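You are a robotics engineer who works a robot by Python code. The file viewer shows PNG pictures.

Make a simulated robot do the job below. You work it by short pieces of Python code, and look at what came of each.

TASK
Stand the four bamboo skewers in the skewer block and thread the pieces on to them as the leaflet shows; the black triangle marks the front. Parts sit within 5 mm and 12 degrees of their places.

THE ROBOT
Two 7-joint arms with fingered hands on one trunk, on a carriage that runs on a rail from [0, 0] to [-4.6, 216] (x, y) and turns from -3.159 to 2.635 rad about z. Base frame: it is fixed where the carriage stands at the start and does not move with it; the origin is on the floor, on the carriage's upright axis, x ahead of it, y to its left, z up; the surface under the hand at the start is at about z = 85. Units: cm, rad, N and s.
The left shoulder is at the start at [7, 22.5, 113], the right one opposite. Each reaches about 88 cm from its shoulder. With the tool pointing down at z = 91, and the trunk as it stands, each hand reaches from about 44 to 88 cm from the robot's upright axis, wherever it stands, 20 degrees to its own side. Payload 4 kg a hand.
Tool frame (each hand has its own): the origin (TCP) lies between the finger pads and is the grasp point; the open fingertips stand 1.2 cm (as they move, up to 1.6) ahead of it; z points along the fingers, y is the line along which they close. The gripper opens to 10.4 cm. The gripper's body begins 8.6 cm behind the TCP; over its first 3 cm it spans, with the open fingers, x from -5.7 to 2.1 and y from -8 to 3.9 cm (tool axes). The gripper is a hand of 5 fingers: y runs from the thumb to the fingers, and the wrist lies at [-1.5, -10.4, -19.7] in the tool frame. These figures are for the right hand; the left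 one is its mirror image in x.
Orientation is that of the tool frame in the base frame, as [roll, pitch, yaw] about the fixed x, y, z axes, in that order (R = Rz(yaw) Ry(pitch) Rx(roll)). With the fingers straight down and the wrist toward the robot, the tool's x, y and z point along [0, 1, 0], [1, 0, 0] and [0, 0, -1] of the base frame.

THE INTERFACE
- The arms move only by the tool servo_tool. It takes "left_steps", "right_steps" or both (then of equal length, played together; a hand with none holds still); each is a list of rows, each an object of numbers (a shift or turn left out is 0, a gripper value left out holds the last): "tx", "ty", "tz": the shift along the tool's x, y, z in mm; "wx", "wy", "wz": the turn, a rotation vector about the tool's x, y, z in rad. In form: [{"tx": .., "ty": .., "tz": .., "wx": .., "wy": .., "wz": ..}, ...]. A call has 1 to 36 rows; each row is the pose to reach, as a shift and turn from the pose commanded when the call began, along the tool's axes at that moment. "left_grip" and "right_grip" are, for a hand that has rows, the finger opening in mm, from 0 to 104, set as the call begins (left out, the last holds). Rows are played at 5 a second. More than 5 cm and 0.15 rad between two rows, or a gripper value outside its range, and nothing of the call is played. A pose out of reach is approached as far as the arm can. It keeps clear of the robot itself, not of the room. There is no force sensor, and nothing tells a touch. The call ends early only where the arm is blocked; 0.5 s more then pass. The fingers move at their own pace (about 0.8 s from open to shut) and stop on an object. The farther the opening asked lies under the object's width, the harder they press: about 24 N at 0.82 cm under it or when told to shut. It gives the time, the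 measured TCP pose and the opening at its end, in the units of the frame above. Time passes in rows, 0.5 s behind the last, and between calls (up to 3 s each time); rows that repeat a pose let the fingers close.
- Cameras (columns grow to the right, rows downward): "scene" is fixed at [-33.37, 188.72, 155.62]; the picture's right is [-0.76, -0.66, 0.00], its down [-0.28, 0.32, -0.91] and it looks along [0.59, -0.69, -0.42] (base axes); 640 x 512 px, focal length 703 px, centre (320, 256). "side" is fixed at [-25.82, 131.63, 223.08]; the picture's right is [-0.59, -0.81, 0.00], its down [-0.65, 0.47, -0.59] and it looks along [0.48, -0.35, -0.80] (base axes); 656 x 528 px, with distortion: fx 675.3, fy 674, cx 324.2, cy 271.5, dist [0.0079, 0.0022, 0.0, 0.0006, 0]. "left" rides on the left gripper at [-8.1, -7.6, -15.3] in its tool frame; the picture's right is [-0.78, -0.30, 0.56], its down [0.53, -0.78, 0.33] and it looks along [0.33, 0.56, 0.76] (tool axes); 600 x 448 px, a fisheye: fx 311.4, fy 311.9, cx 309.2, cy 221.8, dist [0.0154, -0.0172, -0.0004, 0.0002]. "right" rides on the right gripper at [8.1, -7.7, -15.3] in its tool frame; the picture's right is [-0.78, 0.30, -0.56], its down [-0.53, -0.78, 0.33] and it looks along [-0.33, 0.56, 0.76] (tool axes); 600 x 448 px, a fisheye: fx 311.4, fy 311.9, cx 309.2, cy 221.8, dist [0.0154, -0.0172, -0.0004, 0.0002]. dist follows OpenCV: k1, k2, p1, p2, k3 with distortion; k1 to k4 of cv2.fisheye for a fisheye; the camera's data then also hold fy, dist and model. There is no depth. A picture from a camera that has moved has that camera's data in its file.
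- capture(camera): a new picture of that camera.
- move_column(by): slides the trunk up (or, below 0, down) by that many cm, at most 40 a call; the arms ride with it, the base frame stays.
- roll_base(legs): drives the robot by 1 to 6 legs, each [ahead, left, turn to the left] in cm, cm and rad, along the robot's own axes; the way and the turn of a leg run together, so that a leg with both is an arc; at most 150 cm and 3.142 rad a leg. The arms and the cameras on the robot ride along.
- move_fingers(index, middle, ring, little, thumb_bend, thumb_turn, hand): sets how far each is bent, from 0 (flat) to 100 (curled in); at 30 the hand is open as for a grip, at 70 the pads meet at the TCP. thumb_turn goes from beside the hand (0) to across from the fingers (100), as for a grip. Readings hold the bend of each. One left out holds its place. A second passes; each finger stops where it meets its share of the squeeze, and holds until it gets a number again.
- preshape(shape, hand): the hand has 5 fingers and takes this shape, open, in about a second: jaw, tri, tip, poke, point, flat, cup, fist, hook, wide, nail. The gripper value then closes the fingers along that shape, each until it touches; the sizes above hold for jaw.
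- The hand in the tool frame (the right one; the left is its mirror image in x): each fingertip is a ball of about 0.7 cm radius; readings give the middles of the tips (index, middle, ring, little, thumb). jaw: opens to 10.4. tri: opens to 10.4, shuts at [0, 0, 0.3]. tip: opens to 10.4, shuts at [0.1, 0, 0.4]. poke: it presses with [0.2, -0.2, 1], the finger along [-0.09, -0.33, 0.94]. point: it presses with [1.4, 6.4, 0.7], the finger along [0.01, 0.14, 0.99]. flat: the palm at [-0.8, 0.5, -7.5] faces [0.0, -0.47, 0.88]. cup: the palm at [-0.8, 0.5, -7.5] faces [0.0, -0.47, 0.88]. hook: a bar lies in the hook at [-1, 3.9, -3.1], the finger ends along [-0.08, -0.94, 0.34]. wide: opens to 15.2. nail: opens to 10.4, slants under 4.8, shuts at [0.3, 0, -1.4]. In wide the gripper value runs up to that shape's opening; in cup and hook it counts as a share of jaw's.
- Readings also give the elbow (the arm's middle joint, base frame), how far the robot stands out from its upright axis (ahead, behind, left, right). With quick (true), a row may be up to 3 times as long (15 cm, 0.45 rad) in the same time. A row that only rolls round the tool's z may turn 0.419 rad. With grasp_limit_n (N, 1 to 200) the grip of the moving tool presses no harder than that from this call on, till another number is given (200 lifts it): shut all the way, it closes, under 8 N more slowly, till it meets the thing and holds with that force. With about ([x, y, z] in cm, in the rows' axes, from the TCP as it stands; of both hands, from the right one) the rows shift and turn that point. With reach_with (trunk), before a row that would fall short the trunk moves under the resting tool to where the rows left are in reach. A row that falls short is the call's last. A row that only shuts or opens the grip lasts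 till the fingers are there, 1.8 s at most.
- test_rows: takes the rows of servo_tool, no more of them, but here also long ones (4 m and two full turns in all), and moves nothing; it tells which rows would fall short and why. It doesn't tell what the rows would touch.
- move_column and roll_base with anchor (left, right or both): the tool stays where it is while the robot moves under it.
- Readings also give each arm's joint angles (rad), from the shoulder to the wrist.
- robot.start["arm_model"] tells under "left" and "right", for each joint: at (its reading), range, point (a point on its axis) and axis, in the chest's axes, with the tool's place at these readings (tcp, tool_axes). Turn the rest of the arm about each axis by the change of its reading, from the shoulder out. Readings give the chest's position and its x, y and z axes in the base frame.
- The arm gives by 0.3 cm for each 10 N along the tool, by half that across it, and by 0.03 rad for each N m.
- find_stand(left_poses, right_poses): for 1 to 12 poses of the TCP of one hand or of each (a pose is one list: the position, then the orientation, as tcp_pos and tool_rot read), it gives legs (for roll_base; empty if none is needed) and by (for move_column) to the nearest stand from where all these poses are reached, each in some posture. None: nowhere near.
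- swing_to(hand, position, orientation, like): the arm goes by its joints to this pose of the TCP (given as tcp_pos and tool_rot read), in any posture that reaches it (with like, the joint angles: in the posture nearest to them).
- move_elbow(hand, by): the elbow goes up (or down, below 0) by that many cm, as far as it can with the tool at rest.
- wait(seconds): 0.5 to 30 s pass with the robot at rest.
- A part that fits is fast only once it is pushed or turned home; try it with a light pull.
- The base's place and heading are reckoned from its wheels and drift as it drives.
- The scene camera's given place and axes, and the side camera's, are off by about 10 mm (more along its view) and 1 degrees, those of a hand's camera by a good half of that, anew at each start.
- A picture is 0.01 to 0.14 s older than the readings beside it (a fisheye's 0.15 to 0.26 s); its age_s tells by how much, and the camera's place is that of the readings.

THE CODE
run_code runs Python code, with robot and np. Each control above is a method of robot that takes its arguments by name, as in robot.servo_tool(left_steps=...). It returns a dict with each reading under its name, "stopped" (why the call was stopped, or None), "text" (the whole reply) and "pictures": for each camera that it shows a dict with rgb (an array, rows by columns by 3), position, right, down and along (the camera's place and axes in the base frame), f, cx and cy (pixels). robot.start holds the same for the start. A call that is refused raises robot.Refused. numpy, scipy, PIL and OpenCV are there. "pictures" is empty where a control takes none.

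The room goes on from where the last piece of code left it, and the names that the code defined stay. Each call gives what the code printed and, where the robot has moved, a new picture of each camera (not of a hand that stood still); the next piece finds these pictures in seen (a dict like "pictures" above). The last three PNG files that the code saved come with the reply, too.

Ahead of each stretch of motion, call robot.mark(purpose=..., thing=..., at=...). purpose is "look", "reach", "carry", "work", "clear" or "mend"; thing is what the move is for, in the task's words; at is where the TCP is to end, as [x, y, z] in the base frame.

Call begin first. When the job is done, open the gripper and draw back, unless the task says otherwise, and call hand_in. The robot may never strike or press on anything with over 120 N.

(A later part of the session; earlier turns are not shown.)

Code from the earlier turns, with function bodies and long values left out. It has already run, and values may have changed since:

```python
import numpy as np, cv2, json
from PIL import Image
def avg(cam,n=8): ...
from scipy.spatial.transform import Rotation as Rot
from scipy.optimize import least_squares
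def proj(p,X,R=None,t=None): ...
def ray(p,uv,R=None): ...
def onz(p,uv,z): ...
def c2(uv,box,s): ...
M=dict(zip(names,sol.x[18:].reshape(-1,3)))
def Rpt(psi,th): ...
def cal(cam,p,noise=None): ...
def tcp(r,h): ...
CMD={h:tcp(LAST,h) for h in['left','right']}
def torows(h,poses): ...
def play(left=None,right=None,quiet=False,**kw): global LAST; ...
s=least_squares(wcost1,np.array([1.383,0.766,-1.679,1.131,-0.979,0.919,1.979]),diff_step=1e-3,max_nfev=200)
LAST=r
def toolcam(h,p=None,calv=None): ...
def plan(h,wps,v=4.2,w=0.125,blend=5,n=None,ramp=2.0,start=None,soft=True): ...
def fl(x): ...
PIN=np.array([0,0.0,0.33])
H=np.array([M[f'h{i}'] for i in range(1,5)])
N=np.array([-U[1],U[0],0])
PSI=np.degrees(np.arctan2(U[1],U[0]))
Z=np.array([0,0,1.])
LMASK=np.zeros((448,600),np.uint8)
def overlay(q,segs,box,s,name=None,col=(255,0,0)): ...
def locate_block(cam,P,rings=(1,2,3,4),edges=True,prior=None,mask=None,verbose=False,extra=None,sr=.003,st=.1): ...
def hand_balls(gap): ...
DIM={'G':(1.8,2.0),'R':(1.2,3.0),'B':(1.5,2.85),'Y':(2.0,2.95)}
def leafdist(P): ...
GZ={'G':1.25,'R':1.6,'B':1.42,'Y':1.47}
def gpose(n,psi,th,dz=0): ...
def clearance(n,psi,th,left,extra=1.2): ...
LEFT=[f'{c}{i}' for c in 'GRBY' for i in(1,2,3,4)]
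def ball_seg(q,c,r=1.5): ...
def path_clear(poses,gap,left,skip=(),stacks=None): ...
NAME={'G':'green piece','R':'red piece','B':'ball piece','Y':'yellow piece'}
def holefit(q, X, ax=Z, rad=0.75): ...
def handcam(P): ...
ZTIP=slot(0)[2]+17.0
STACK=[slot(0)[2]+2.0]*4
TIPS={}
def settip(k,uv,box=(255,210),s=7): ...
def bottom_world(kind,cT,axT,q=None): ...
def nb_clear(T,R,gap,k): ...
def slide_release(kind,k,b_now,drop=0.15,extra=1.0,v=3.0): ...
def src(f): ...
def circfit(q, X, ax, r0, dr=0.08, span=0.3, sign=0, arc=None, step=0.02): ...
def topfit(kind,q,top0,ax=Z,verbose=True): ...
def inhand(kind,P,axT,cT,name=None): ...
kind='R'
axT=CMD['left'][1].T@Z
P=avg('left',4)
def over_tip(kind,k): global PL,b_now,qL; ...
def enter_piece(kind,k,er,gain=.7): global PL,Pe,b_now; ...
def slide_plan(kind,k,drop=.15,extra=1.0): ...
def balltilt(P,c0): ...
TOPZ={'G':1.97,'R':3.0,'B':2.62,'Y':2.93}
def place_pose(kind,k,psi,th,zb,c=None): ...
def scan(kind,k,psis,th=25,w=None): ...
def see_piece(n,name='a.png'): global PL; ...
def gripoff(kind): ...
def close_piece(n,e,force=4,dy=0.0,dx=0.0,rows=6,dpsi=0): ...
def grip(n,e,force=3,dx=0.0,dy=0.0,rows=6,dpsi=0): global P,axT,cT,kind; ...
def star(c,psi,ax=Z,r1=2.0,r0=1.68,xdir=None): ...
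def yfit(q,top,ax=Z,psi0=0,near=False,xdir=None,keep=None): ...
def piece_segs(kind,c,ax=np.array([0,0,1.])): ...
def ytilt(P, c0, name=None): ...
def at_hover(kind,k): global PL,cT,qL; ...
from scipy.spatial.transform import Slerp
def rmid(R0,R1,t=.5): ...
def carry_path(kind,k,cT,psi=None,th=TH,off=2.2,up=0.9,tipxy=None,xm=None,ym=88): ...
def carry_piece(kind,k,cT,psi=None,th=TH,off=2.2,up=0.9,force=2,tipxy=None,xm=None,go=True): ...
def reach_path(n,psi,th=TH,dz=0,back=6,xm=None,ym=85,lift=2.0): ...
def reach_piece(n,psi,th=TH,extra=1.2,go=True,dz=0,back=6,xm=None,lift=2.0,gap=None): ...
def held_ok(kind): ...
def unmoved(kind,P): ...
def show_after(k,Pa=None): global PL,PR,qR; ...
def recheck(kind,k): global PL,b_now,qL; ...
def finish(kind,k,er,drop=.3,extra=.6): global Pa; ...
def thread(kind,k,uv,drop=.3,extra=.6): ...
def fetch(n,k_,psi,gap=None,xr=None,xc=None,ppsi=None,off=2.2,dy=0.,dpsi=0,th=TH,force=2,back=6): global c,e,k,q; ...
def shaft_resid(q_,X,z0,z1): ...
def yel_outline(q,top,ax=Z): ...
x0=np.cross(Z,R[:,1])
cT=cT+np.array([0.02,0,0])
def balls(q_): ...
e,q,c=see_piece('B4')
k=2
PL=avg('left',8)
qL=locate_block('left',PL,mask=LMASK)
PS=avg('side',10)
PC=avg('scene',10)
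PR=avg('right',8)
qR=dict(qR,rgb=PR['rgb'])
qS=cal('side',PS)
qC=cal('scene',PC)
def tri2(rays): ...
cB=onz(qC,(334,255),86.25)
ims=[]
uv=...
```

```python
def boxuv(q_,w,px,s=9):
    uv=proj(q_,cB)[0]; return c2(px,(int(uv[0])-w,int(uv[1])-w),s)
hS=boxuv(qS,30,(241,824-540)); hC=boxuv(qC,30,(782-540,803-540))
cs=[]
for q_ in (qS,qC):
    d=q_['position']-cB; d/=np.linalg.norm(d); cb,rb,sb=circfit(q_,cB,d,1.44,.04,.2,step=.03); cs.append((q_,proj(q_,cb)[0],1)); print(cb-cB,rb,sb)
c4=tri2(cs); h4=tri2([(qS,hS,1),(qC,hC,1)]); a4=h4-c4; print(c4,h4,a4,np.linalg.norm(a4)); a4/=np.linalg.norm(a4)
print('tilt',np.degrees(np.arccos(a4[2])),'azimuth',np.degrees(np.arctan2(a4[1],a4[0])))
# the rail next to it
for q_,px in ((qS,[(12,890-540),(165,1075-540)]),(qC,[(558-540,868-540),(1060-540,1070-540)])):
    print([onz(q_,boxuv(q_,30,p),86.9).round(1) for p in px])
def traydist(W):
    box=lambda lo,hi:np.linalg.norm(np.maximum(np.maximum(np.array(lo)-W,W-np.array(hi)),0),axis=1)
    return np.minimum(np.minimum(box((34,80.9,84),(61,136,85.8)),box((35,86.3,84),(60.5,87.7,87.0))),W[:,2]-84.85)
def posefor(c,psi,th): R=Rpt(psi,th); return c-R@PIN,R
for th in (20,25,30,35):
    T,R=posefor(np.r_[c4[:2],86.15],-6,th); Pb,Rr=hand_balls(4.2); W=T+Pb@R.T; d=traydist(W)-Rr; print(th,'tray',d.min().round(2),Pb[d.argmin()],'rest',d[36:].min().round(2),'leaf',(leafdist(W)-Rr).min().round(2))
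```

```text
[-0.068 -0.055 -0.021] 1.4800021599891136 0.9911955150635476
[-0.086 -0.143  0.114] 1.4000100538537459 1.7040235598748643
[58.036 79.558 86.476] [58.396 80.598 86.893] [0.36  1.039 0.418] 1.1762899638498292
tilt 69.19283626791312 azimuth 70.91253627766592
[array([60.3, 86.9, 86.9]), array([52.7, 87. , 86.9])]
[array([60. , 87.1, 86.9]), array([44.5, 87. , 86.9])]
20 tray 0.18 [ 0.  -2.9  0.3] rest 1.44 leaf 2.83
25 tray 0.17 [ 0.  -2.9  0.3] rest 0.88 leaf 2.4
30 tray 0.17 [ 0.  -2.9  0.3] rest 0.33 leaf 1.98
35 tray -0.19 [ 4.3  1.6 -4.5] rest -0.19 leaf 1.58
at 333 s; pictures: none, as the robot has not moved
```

```python
c4=np.array([58.15,79.45,86.15])
T0,R0=CMD['left']; T1,R1=posefor(c4,-3,25)
pA=plan('left',[(T0+6*N,R0),(T1+7*Z,R1),(T1,R1)],blend=[4,4.5])
print(len(pA),path_clear(pA,4.0,[]),min((traydist(t+hand_balls(4.0)[0]@R_.T)-hand_balls(4.0)[1]).min() for t,R_ in pA))
print(robot.test_rows(left_steps=torows('left',pA))['text'].split('\n')[0])
for psi2,cs_ in ((-3,(57,75.5)),(-20,(57,75.5)),(15,(57,75.5)),(-3,(54,76))):
    T2,R2=posefor(np.r_[cs_,86.15],psi2,-40)
    pB=[(T1+2*Z,R1),(T2+2*Z,R2),(T2,R2),posefor(np.r_[cs_,86.15],psi2,25)]
    print(psi2,cs_,robot.test_rows(left_steps=torows('left',pA+pB))['text'].split('\n')[0][:300])
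print([ (j['range']) for j in robot.start['arm_model']['left']['joints']] if 'joints' in robot.start['arm_model']['left'] else robot.start['arm_model']['left'].keys())
```

```text
14 (2.58, 'leaf') 0.4071892336111079
every row is in reach
-3 (57, 75.5) every row is in reach
-20 (57, 75.5) every row is in reach
15 (57, 75.5) every row is in reach
-3 (54, 76) every row is in reach
dict_keys(['at', 'range', 'point', 'axis', 'slides', 'tcp', 'tool_axes'])
at 333 s; pictures: scene, side
```

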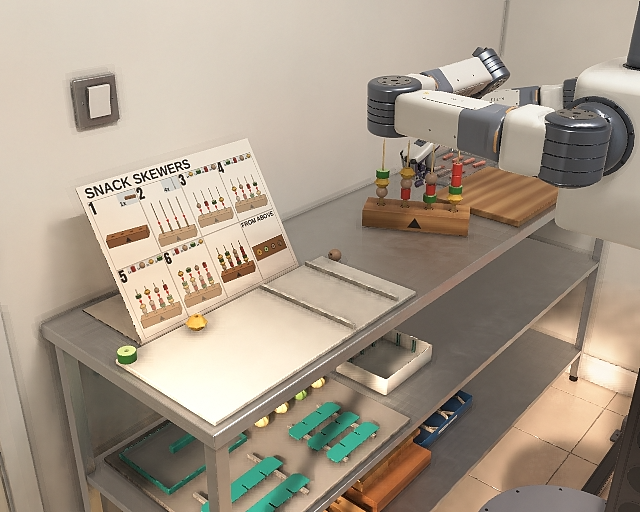

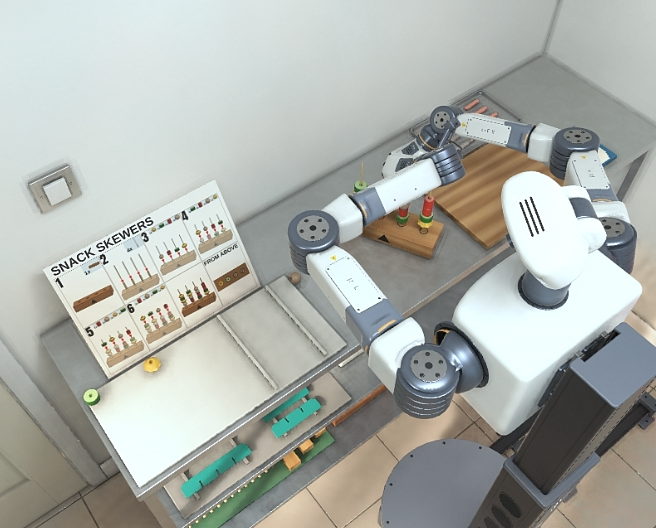

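```python
robot.mark(purpose='mend',thing=NAME['B'],at=fl(T1))
r=play(left=pA,left_grip=42)
PL=avg('left',8); q,T,R=handcam(PL)
d=q['position']-c4; d/=np.linalg.norm(d); cb,rb,sb=circfit(q,c4,d,1.45,.06,.4); print(cb-c4,rb,sb)
_=overlay(q,ball_seg(q,cb,rb)+[[T+R@[0,-3,.33],T+R@[0,3,.33]]],(255,210,385,355),7,'a.png')
```

```text
left n 14 t 336.1 tcp [58.16 79.67 86.47] err [0.003 0.081 0.021] mrad [ 0.5  2.3 -0.5] open 3.86 q [ 1.28  0.81 -1.77  1.67  0.8  -0.52  1.37] elb [28.64, 112.29, 116.2] chest 123.89
[ 0.137 -0.259  0.053] 1.49278995939371 1.6505870456575815
at 336 s; pictures: scene, left, side, a.png
```

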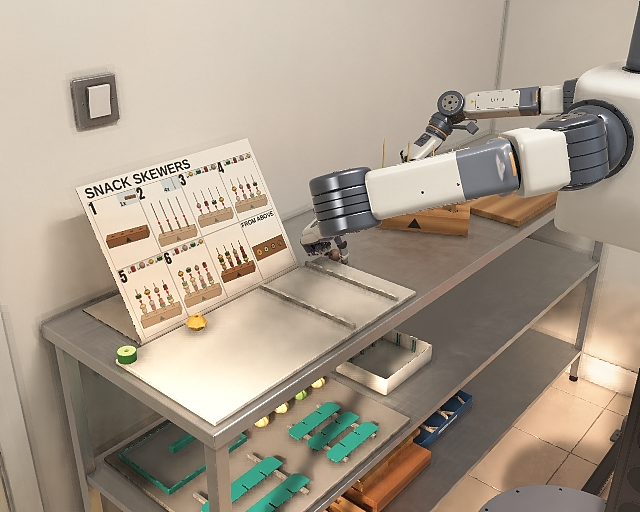

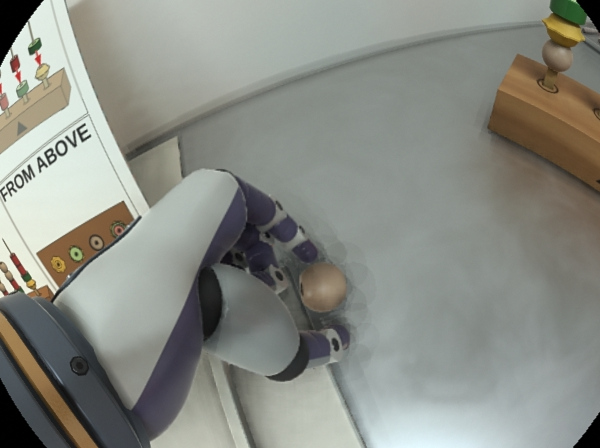

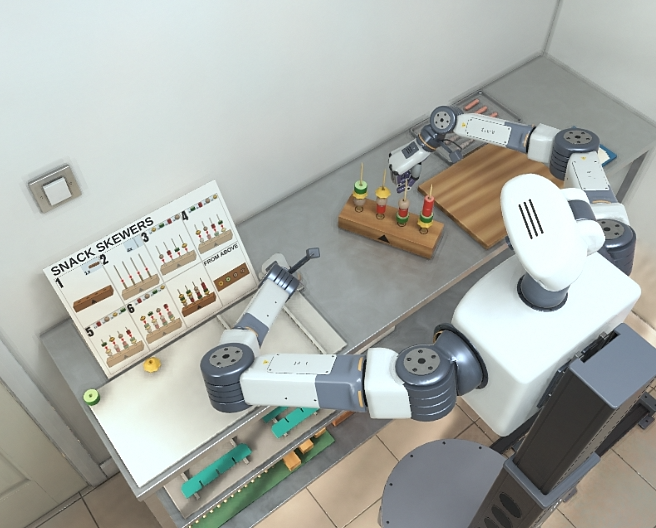

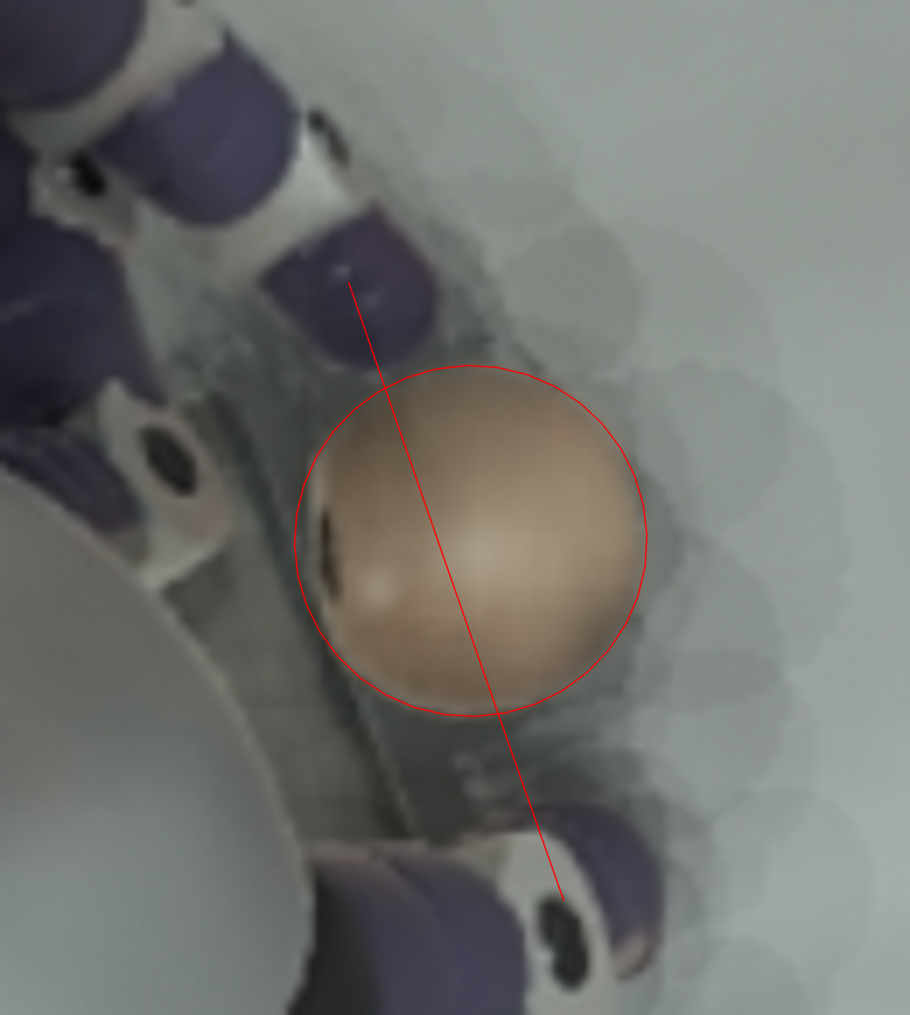

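```python
cc=onz(q,proj(q,cb)[0],86.25); uvh=c2((329,555),(255,210),7)
def resid(p):
    a=np.array([np.sin(p[0])*np.cos(p[1]),np.sin(p[0])*np.sin(p[1]),np.cos(p[0])]); r_=[(proj(q,cc+p[2]*a)[0]-uvh)/.3]
    for q_,uvc_,uvh_ in ((qS,boxuv(qS,30,(277,820-540)),hS),(qC,boxuv(qC,30,(816-540,812-540)),hC)):
        r_.append(((proj(q_,cc+p[2]*a)[0]-proj(q_,cc)[0])-(uvh_-uvc_))/.5)
    v=q['position']-cc-p[2]*a; v/=np.linalg.norm(v); r_.append([(a@v-.16)/.06])
    return np.concatenate(r_)
s=least_squares(resid,[1.1,1.4,1.25]); print(np.degrees(s.x[:2]),s.x[2],s.fun.round(1))
a4=np.array([np.sin(s.x[0])*np.cos(s.x[1]),np.sin(s.x[0])*np.sin(s.x[1]),np.cos(s.x[0])])
e=cc-(T+R@PIN); x0=np.cross(Z,R[:,1]); print('centre - pin',e@R[:,1],e@x0,e[2],'axis in tool',R.T@a4)
PS=avg('side',8); PC=avg('scene',8); qC=cal('scene',PC)
uv=proj(qC,cc)[0]; _=overlay(qC,ball_seg(qC,cc,1.46),(int(uv[0])-30,int(uv[1])-30,int(uv[0])+30,int(uv[1])+30),12,'a.png')
```

```text
Traceback (most recent call last):
  File "code132", line 8, in <module>
    s=least_squares(resid,[1.1,1.4,1.25]); print(np.degrees(s.x[:2]),s.x[2],s.fun.round(1))
  File "code132", line 5, in resid
    r_.append(((proj(q_,cc+p[2]*a)[0]-proj(q_,cc)[0])-(uvh_-uvc_))/.5)
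                                                       ~~~~^~~~~
TypeError: unsupported operand type(s) for -: 'tuple' and 'tuple'
at 336 s; pictures: none, as the robot has not moved
```

```python
uvh=np.array(uvh)
def resid(p):
    a=np.array([np.sin(p[0])*np.cos(p[1]),np.sin(p[0])*np.sin(p[1]),np.cos(p[0])]); r_=[(proj(q,cc+p[2]*a)[0]-uvh)/.3]
    for q_,uvc_,uvh_ in ((qS,boxuv(qS,30,(277,820-540)),hS),(qC,boxuv(qC,30,(816-540,812-540)),hC)):
        r_.append(((proj(q_,cc+p[2]*a)[0]-proj(q_,cc)[0])-(np.array(uvh_)-np.array(uvc_)))/.5)
    v=q['position']-cc-p[2]*a; v/=np.linalg.norm(v); r_.append([(a@v-.16)/.06])
    return np.concatenate(r_)
s=least_squares(resid,[1.1,1.4,1.25]); print(np.degrees(s.x[:2]),s.x[2],s.fun.round(1))
a4=np.array([np.sin(s.x[0])*np.cos(s.x[1]),np.sin(s.x[0])*np.sin(s.x[1]),np.cos(s.x[0])])
e=cc-(T+R@PIN); x0=np.cross(Z,R[:,1]); print('centre - pin',e@R[:,1],e@x0,e[2],'axis in tool',R.T@a4)
PC=avg('scene',10); qC2=cal('scene',PC)
tips=[T+R@np.array(LAST['left_fingertips'][i]) for i in (0,4)]
uv=proj(qC2,cc)[0]; _=overlay(qC2,ball_seg(qC2,cc,1.46)+ball_seg(qC2,tips[0],.7)+ball_seg(qC2,tips[1],.8),(int(uv[0])-30,int(uv[1])-30,int(uv[0])+30,int(uv[1])+30),12,'a.png')
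```

```text
[69.452 80.235] 1.2302298405418164 [ 0.1 -0.2 -0.5  0.5 -0.3  1.2  0.8]
centre - pin 0.18304347361874845 -0.2644165421995446 0.07274902214294343 axis in tool [ 0.695  0.109 -0.71 ]
at 336 s; pictures: a.png
```

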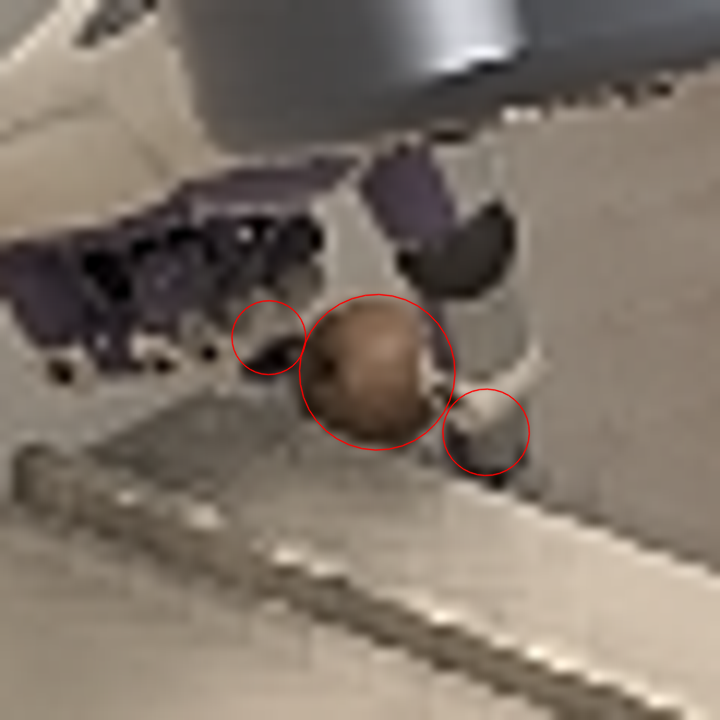

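```python
T,R=CMD['left']; x0=np.cross(Z,R[:,1]); R2=Rpt(-8.5,25)
pin=T+R@PIN+(e@R[:,1]-.05)*R[:,1]+(e@x0+.02)*x0+e[2]*Z
r=play(left=[(pin-R2@PIN,R2)]*6,left_grip=0,grasp_limit_n=3); print(r['left_fingertips'][0],r['left_fingertips'][4])
def ball_inhand(P,c0):
    tc=toolcam('left',P); d=tc['position']-c0; d/=np.linalg.norm(d); cb,rb,sb=circfit(tc,c0,d,1.47,.04,.35); dd=cb-c0; dd=dd-d*(dd@axT)/(d@axT); c=c0+dd; x0=np.cross(axT,[0,1,0])
    print('   ball in hand (y,x0)',np.array([(c-PIN)[1],(c-PIN)@x0]),'r',round(rb,2),'sc',round(sb,2)); return c,overlay(tc,ball_seg(tc,c,1.47),(255,210,385,355),4.5)
axT=R2.T@Z; P0=avg('left',5); c0_,i0=ball_inhand(P0,PIN.copy())
if abs((c0_-PIN)@np.cross(axT,[0,1,0]))<.2:
    T,R=CMD['left']; v=np.array([0,-.35,.6]); r=play(left=[(T+.35*v,R),(T+.75*v,R),(T+v,R)]); print(r['left_fingertips'][0],r['left_fingertips'][4])
    P1=avg('left',5); c1_,i1=ball_inhand(P1,PIN.copy()); i0=np.hstack([i0,i1])
Image.fromarray(i0).save('a.png')
```

```text
left n 6 t 337.5 tcp [58.25 79.45 86.58] err [-0.04   0.113  0.058] mrad [2.6 2.  3.5] open 1.72 q [ 1.34  0.79 -1.85  1.62  0.98 -0.43  1.19] elb [29.49, 111.35, 118.06] chest 123.89
[0.01, 1.74, 0.44] [0.03, -1.9, 0.39]
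   ball in hand (y,x0) [ 0.159 -0.007] r 1.43 sc 1.74
left n 3 t 338.4 tcp [58.2  79.08 87.15] err [-0.09   0.093  0.028] mrad [2.6 2.  3.5] open 1.75 q [ 1.35  0.79 -1.84  1.64  0.98 -0.44  1.2 ] elb [29.86, 111.73, 117.78] chest 123.89
[0.01, 1.74, 0.44] [0.03, -1.9, 0.39]
   ball in hand (y,x0) [ 0.122 -0.019] r 1.44 sc 1.69
at 338 s; pictures: scene, left, side, a.png
```

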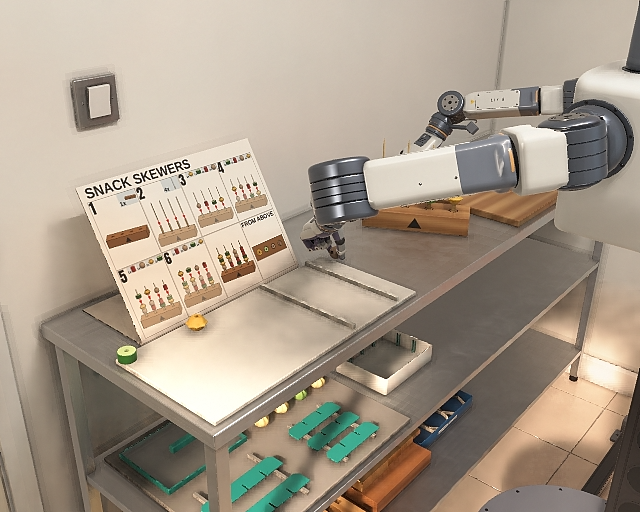

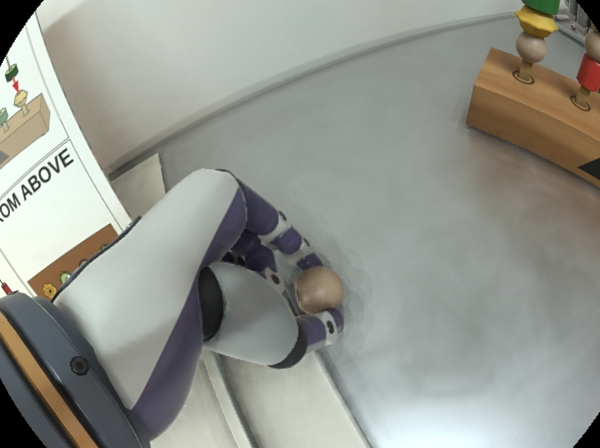

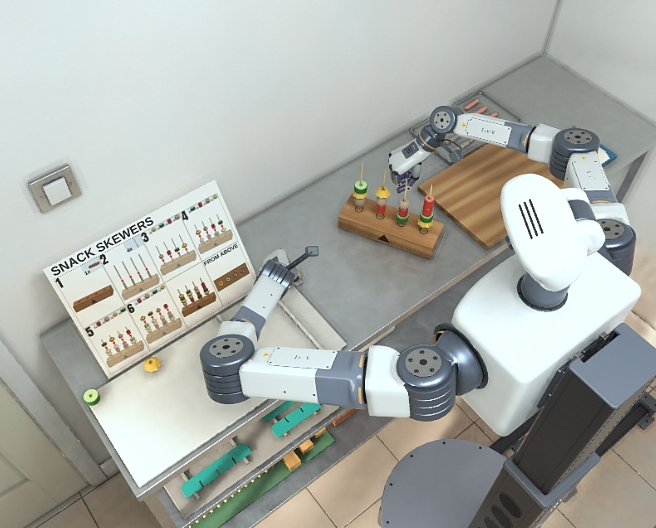

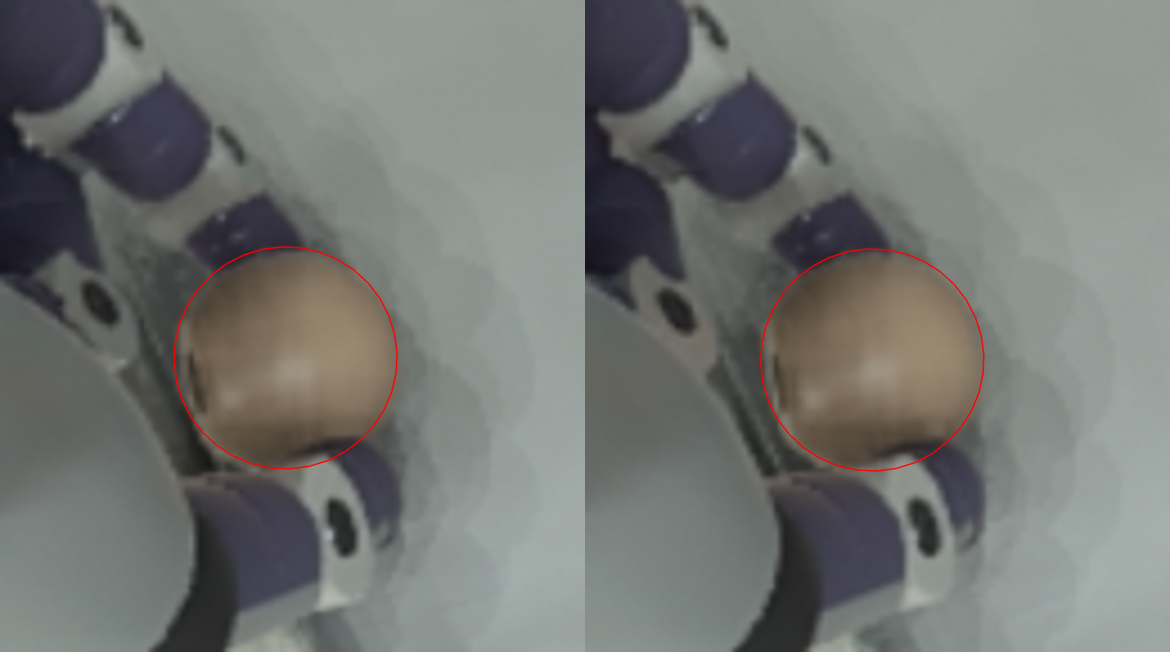

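```python
tc=toolcam('left',P1); v=tc['position']-c1_; v/=np.linalg.norm(v)
dh=ray(tc,np.array(c2((197,383),(255,210),4.5))); dh/=np.linalg.norm(dh); w_=dh-v*(dh@v); w_/=np.linalg.norm(w_)
aT=np.cos(np.radians(79))*v+np.sin(np.radians(79))*w_; T,R=CMD['left']; aw=R@aT; print('axis in tool',aT,'tilt',np.degrees(np.arccos(aw[2])),'az',np.degrees(np.arctan2(aw[1],aw[0])))
rv=np.cross(aw,Z); rv=rv/np.linalg.norm(rv)*np.arccos(aw[2])*0.96; Rs=Rot.from_rotvec(rv).as_matrix()@R; print('tool y',Rs[:,1],'z',Rs[:,2])
cS=np.array([57.5,76.3,86.22]); cnow=T+R@c1_
n=14; pB=[]
for i in range(1,n+1):
    t=i/n; s_=np.interp(t,[0,.15,.8,1],[0,.085,.95,1]); Ri=Rot.from_rotvec(rv*s_).as_matrix()@R
    ci=cnow+(cS-cnow)*[1,1,0]*s_; ci[2]=np.interp(t,[0,.2,.72,.86,1],[cnow[2],87.4,87.4,86.8,cS[2]]); pB.append((ci-Ri@c1_,Ri))
Pb,Rr=hand_balls(2.2); print(min((traydist(t+Pb@R_.T)-Rr).min() for t,R_ in pB),path_clear(pB,2.2,[]),min(nb_clear(t,R_,2.2,-1) for t,R_ in pB))
tt=robot.test_rows(left_steps=torows('left',pB))['text']; print(tt.split('\n')[0])
if 'every row is in reach' in tt and abs(Rs[2,1])<.15:
    robot.mark(purpose='mend',thing=NAME['B'],at=fl(pB[-1][0]))
    r=play(left=pB); print(r['left_fingertips'][0],r['left_fingertips'][4])
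    P2=avg('left',5); c2_,i2=ball_inhand(P2,c1_)
    PS=avg('side',8); PC=avg('scene',8); ims=[i2]
    for nm,P_ in (('side',PS),('scene',PC)):
        q_=cal(nm,P_); uv=proj(q_,cS)[0]; ims.append(np.array(Image.fromarray(overlay(q_,ball_seg(q_,cS,1.47),(int(uv[0])-20,int(uv[1])-25,int(uv[0])+20,int(uv[1])+25),13)).resize((520,i2.shape[0]))))
    Image.fromarray(np.hstack(ims)).save('a.png')
```

```text
axis in tool [ 0.784  0.001 -0.621] tilt 76.64007999451867 az 81.44798830216719
tool y [ 0.989 -0.148  0.001] z [ 0.112  0.741 -0.662]
0.48594125359378093 (3.04, 'leaf') (9.0, '')
every row is in reach
left n 14 t 341.7 tcp [57.18 76.32 86.44] err [-0.163  0.241 -0.016] mrad [-1.1 -2.  -6.2] open 1.75 q [ 1.4   0.11 -2.08  1.45  0.58 -1.64  1.19] elb [38.62, 90.64, 117.35] chest 124.03
[0.01, 1.74, 0.44] [0.03, -1.9, 0.39]
   ball in hand (y,x0) [ 0.129 -0.068] r 1.41 sc 2.33
at 342 s; pictures: scene, left, side, a.png
```

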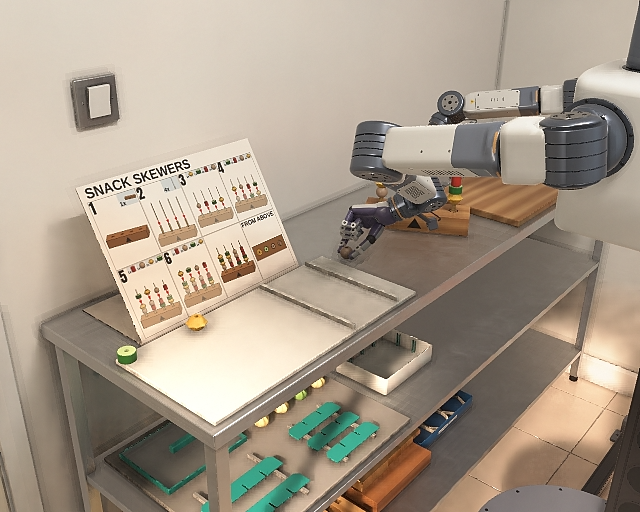

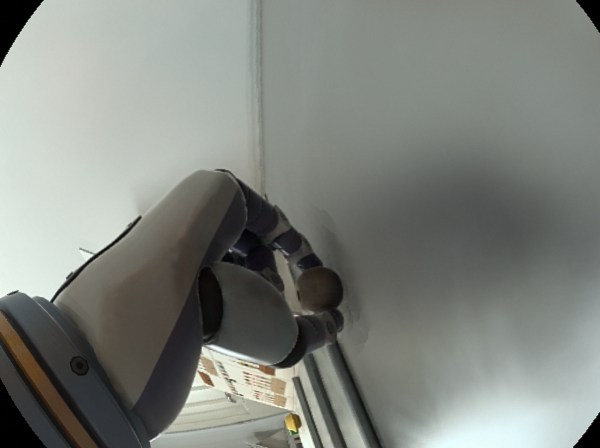

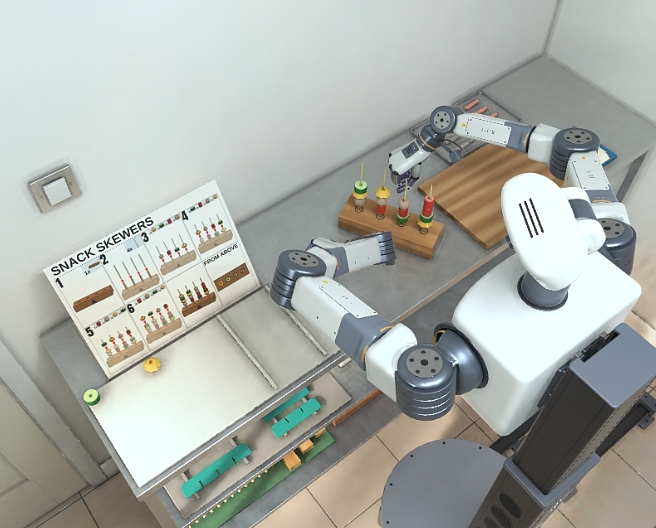

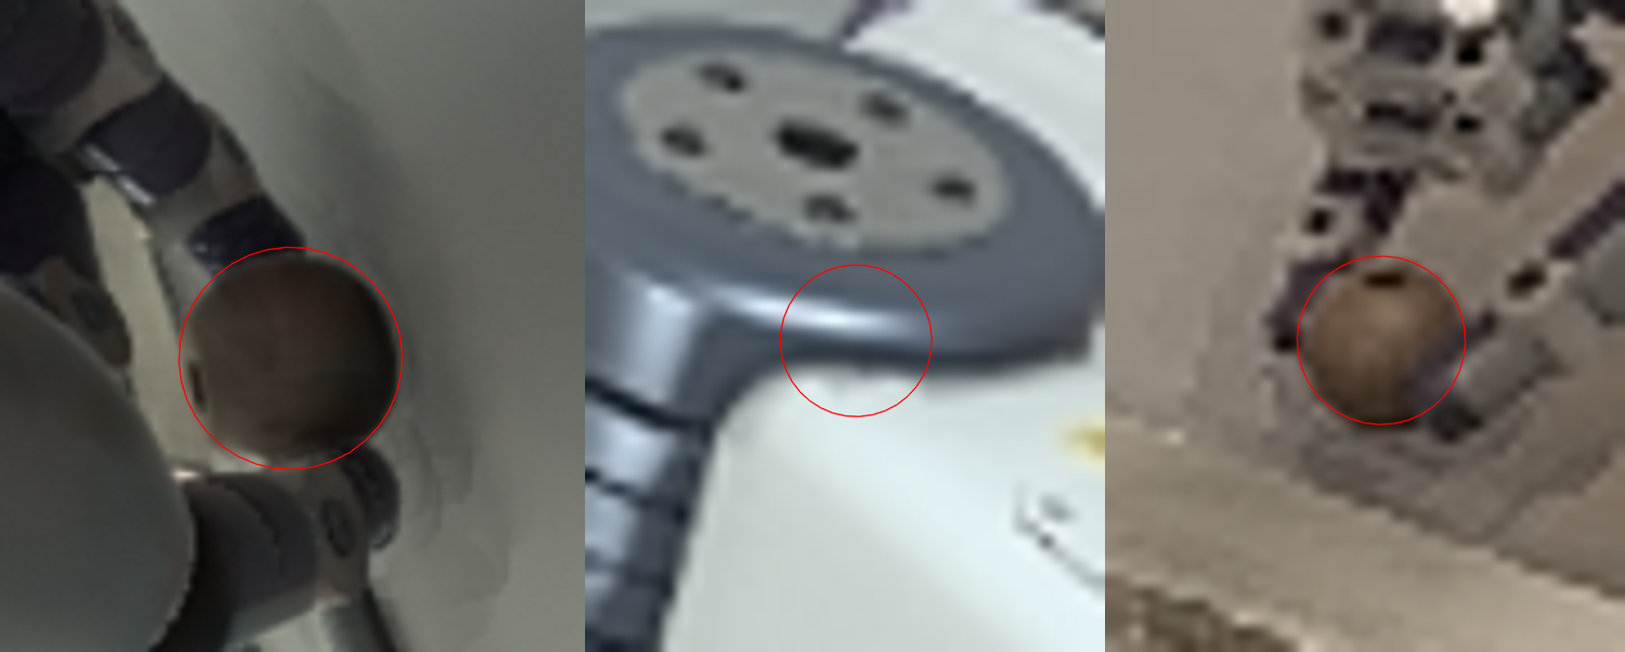

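```python
r=play(left=[CMD['left']]*2,left_grip=48)
P3=avg('left',5); tc=toolcam('left',P3); d=tc['position']-c2_; d/=np.linalg.norm(d); cb,rb,sb=circfit(tc,c2_,d,1.43,.04,.5); print('moved',cb-c2_,rb,sb)
i3=overlay(tc,ball_seg(tc,c2_,1.47),(255,210,385,355),4.5)
PC=avg('scene',8); q_=cal('scene',PC); uv=proj(q_,cS)[0]; i4=np.array(Image.fromarray(overlay(q_,ball_seg(q_,cS,1.47),(int(uv[0])-20,int(uv[1])-25,int(uv[0])+20,int(uv[1])+25),13)).resize((520,i3.shape[0])))
Image.fromarray(np.hstack([i3,i4])).save('b.png')
if np.linalg.norm(cb-c2_)<.35:
    T,R=CMD['left']; rp,rR=tcp(LAST,'left'); cN=(T+rp)/2+R@cb; cN[2]=86.18; print(cN)
    Te,Re=posefor(cN+[0,0,-.03],8,25); sl=Slerp([0,1],Rot.from_matrix(np.array([R,Re]))); p0=T+R@PIN; p1=Te+Re@PIN; pC=[]; n=13
    for i in range(1,n+1):
        t=i/n; s_=np.interp(t,[0,.155,.77,.925,1],[0,.1,.88,.995,1]); Ri=sl(s_).as_matrix(); pi_=p0+(p1-p0)*s_+Z*np.interp(t,[0,.2,.75,1],[0,.9,.9,0]); pC.append((pi_-Ri@PIN,Ri))
    Pb,Rr=hand_balls(4.8); print(min((traydist(t+Pb@R_.T)-Rr).min() for t,R_ in pC),path_clear(pC,4.8,[]),min((np.linalg.norm(t+Pb@R_.T-cN,axis=1)-Rr-1.47).min() for t,R_ in pC))
    tt=robot.test_rows(left_steps=torows('left',pC))['text']; print(tt.split('\n')[0])
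    if 'every row is in reach' in tt:
        robot.mark(purpose='mend',thing=NAME['B'],at=fl(Te)); r=play(left=pC)
        M['B4']=cN.copy(); TOPZ['B']=2.6; DIM['B']=(1.47,2.5); e,q,c=see_piece('B4')
```

```text
left n 2 t 343.1 tcp [57.18 76.31 86.45] err [-0.163  0.231 -0.006] mrad [-2.1 -1.9 -5.2] open 4.86 q [ 1.4   0.11 -2.08  1.45  0.58 -1.64  1.19] elb [38.7, 90.87, 117.1] chest 124.03
moved [-0.011 -0.117  0.058] 1.4007310184507509 2.5533241211442634
[57.313 76.454 86.18 ]
0.4071892336111079 (5.39, 'leaf') 0.7574875935653591
every row is in reach
left n 13 t 346.2 tcp [57.09 76.7  86.42] err [-0.204  0.108 -0.029] mrad [-0.3 -2.4 -3.3] open 4.86 q [ 1.17  0.75 -1.66  1.76  0.51 -0.77  1.73] elb [29.44, 110.69, 113.74] chest 124.13
   hole r 0.41 sc 2.55 vs blob [-0.03 -0.05  0.  ]
  moved from map [-0.007 -0.227  0.   ] centre - pin (y,x0,z) [ 0.075 -0.269  0.051]
at 346 s; pictures: scene, left, side, b.png, a.png
```

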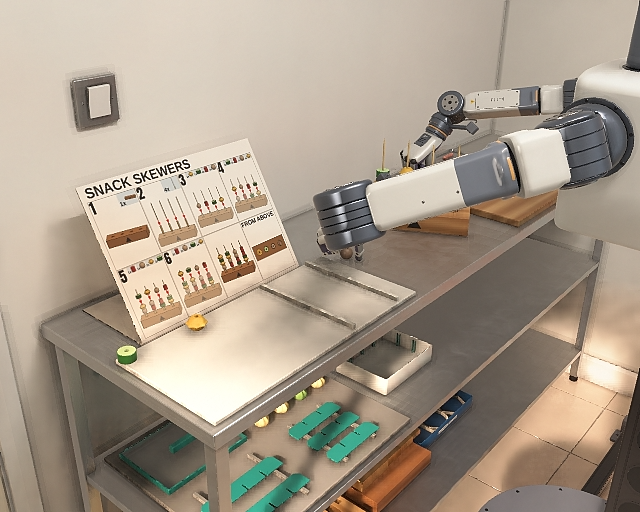

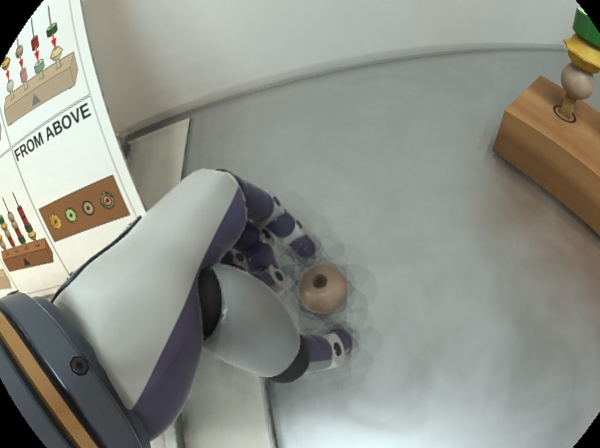

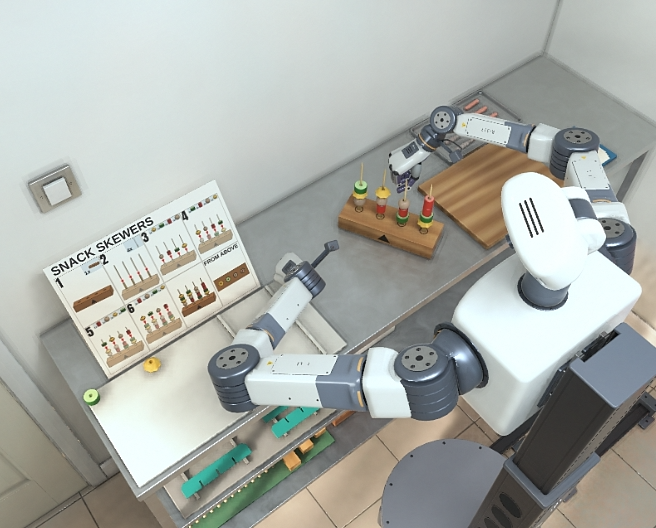

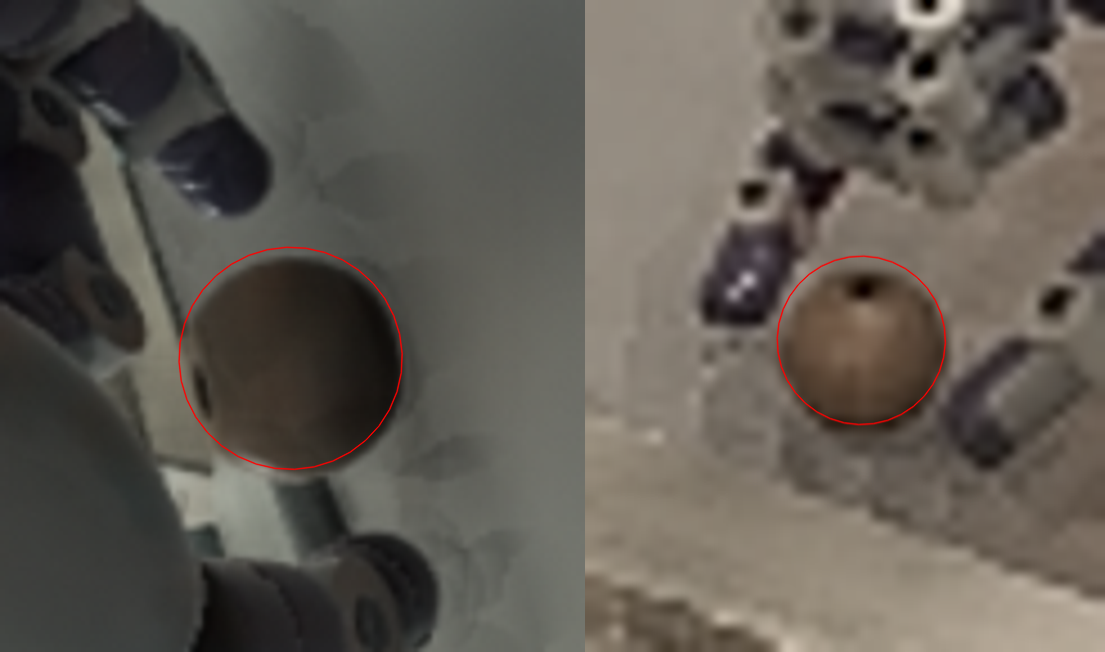

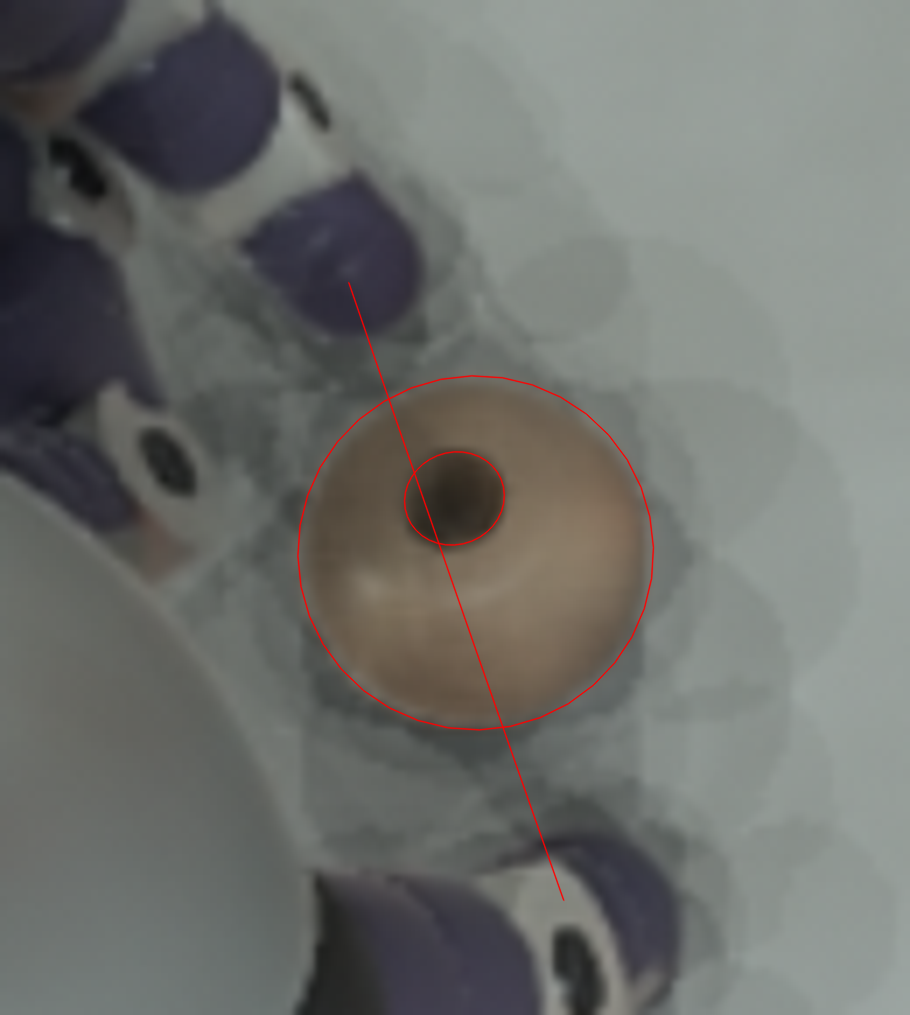

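```python
GZ['B']=1.2; TOPZ['B']=2.52
e,q,c=see_piece('B4')
grip('B4',e,force=3,dy=.03,dx=.04,rows=8); P0=P; cT0=cT.copy(); f=np.array(LAST['left_fingertips']); print('finger middle',(f[0,1]-.66+f[4,1]+.8)/2)
i0=np.array(Image.open('b.png').resize((585,652)))
if held_ok(kind):
    robot.mark(purpose='carry',thing=NAME[kind],at=fl(np.r_[H[k][:2],STACK[k]+2]))
    T,R=CMD['left']; r=play(left=[(T+.25*Z,R),(T+.55*Z,R),(T+.7*Z,R)]); print(r['left_fingertips'][0],r['left_fingertips'][4])
    P1=avg('left',5); c1_=inhand(kind,P1,axT,cT,'b.png'); balltilt(P1,c1_); i0=np.hstack([i0,np.array(Image.open('b.png').resize((585,652)))])
import os; os.remove('b.png'); Image.fromarray(i0).save('a.png')
```

```text
hole r 0.41 sc 2.55 vs blob [-0.03 -0.05  0.  ]
  moved from map [ 0.026 -0.222  0.   ] centre - pin (y,x0,z) [ 0.108 -0.269 -0.029]
left n 8 t 348.1 tcp [57.27 76.45 86.34] err [-0.093  0.08  -0.01 ] mrad [ 3.5 -1.  -2.8] open 2.63 q [ 1.17  0.74 -1.66  1.75  0.51 -0.78  1.74] elb [29.52, 110.5, 113.47] chest 124.13
  shift [ 0.069 -0.222 -0.099] tips [ 0.02  2.01  0.25  0.02 -1.95  0.38] gap 3.96
   hole r 0.42 sc 2.34 vs blob [-0.06 -0.06  0.03]
   in hand (y,x0,ax) [0.198 0.154 0.07 ]
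finger middle 0.09999999999999987
   CHECK GRIP 2.63
at 348 s; pictures: scene, left, side, a.png
```

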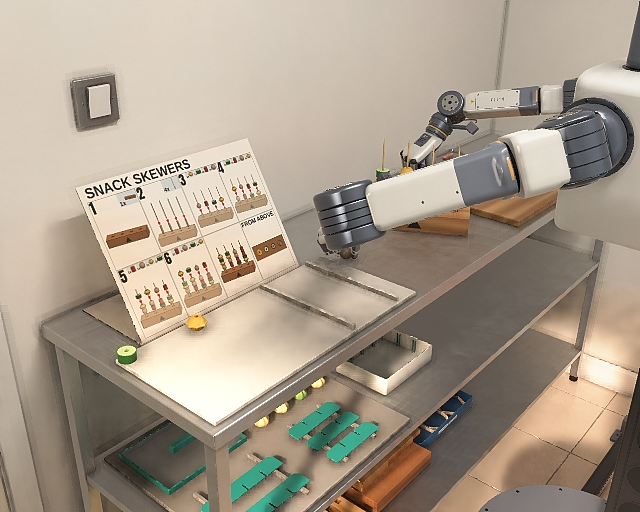

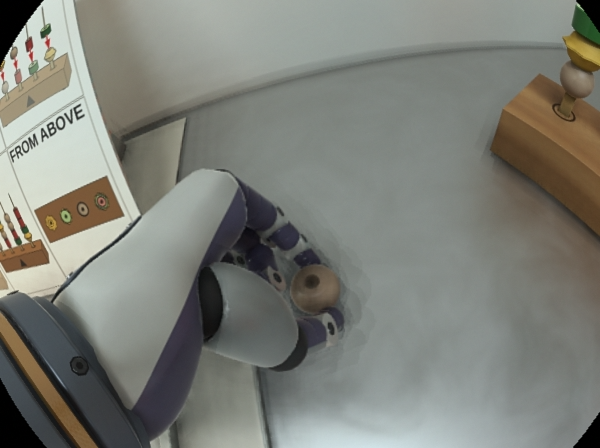

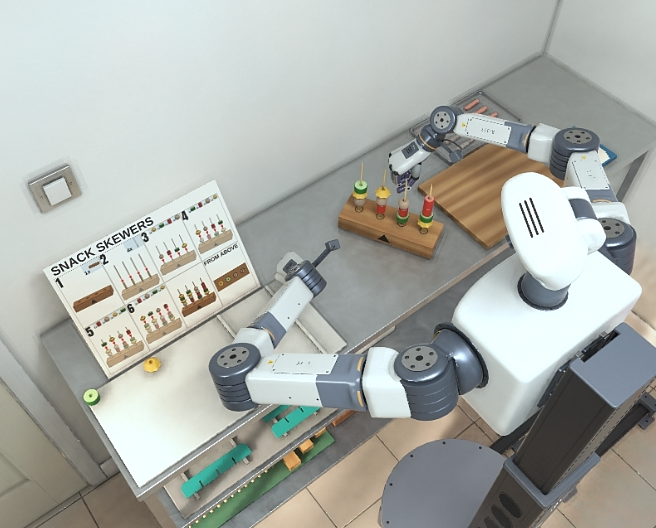

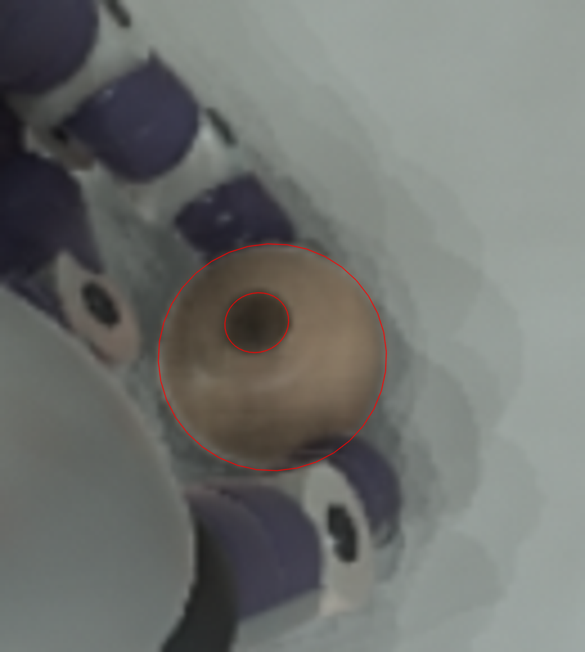

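```python
robot.mark(purpose='carry',thing=NAME[kind],at=fl(np.r_[H[k][:2],STACK[k]+2]))
T,R=CMD['left']; r=play(left=[(T+.25*Z,R),(T+.55*Z,R),(T+.7*Z,R)]); f1=np.array(r['left_fingertips']); print(f1[[0,4]].ravel())
P1=avg('left',5); c1_=inhand(kind,P1,axT,cT,'b.png'); balltilt(P1,c1_); print('creep',c1_-cT0)
Image.open('b.png').resize((585,652)).save('a.png')
if np.linalg.norm(c1_-cT0)<.07 and f1[0,1]-f1[4,1]>3.75:
    cT=c1_; R=Rpt(PSI,25); h=DIM[kind][1]; Te=np.r_[TIPS[k][:2],ZTIP+.9+h/2]+2.4*N-R@cT; T0,R0=CMD['left']
    pL=plan('left',[(T0+[-.5,-1,4],R0),(Te+8*N+.6*Z,R),(Te,R)],v=3.2,blend=[4,6])
    tt=robot.test_rows(left_steps=torows('left',pL))['text']; print(len(pL),tt.split('\n')[0],path_clear(pL,2.5,[]),min(nb_clear(t,R_,2.5,-1) for t,R_ in pL))
    assert 'every row is in reach' in tt
    r=play(left=pL); print(np.array(r['left_fingertips'])[[0,4]].ravel()); at_hover(kind,k)
```

```text
left n 3 t 349.0 tcp [57.34 76.45 86.99] err [-0.023  0.08  -0.06 ] mrad [ 3.5 -1.  -2.8] open 2.63 q [ 1.18  0.75 -1.66  1.77  0.52 -0.78  1.73] elb [29.4, 110.56, 113.67] chest 124.13
[ 0.02  2.01  0.25  0.02 -1.95  0.38]
   hole r 0.41 sc 2.30 vs blob [-0.08 -0.08  0.04]
   in hand (y,x0,ax) [0.195 0.145 0.07 ]
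   outline centre - hole-based centre (y,x0) [ 0.037 -0.028] r 1.46 sc 1.75
creep [-0.008 -0.004  0.004]
16 every row is in reach (2.64, 'sk3') (2.55, 'sk3')
left n 16 t 352.7 tcp [ 52.5   50.6  109.14] err [ 0.024 -0.01   0.108] mrad [ 3.2 -0.9 -2.9] open 2.63 q [ 1.57 -0.03 -1.48  1.64  0.8  -1.7   2.22] elb [39.47, 86.0, 123.49] chest 123.31
[ 0.02  2.01  0.25  0.02 -1.95  0.38]
   hole r 0.37 sc 3.12 vs blob [-0.01  0.02  0.01]
   in hand (y,x0,ax) [0.26  0.147 0.07 ]
   creep [ 0.001  0.065 -0.001]
   outline centre - hole-based centre (y,x0) [-0.022 -0.029] r 1.5 sc 2.56
 ring2 8 0.06 ring3 8 0.15 edge 15 0.25 edge 20 -0.15 edge 20 -0.01 edge 20 -0.21 edge 8 0.55
   left [ 0.595  0.403 -0.037  0.072  0.053 -0.141] 8.18
   expected tip px [703.701 537.48 ] axis [-0.002 -0.004  1.   ]
at 353 s; pictures: scene, left, side, a.png, b.png
```

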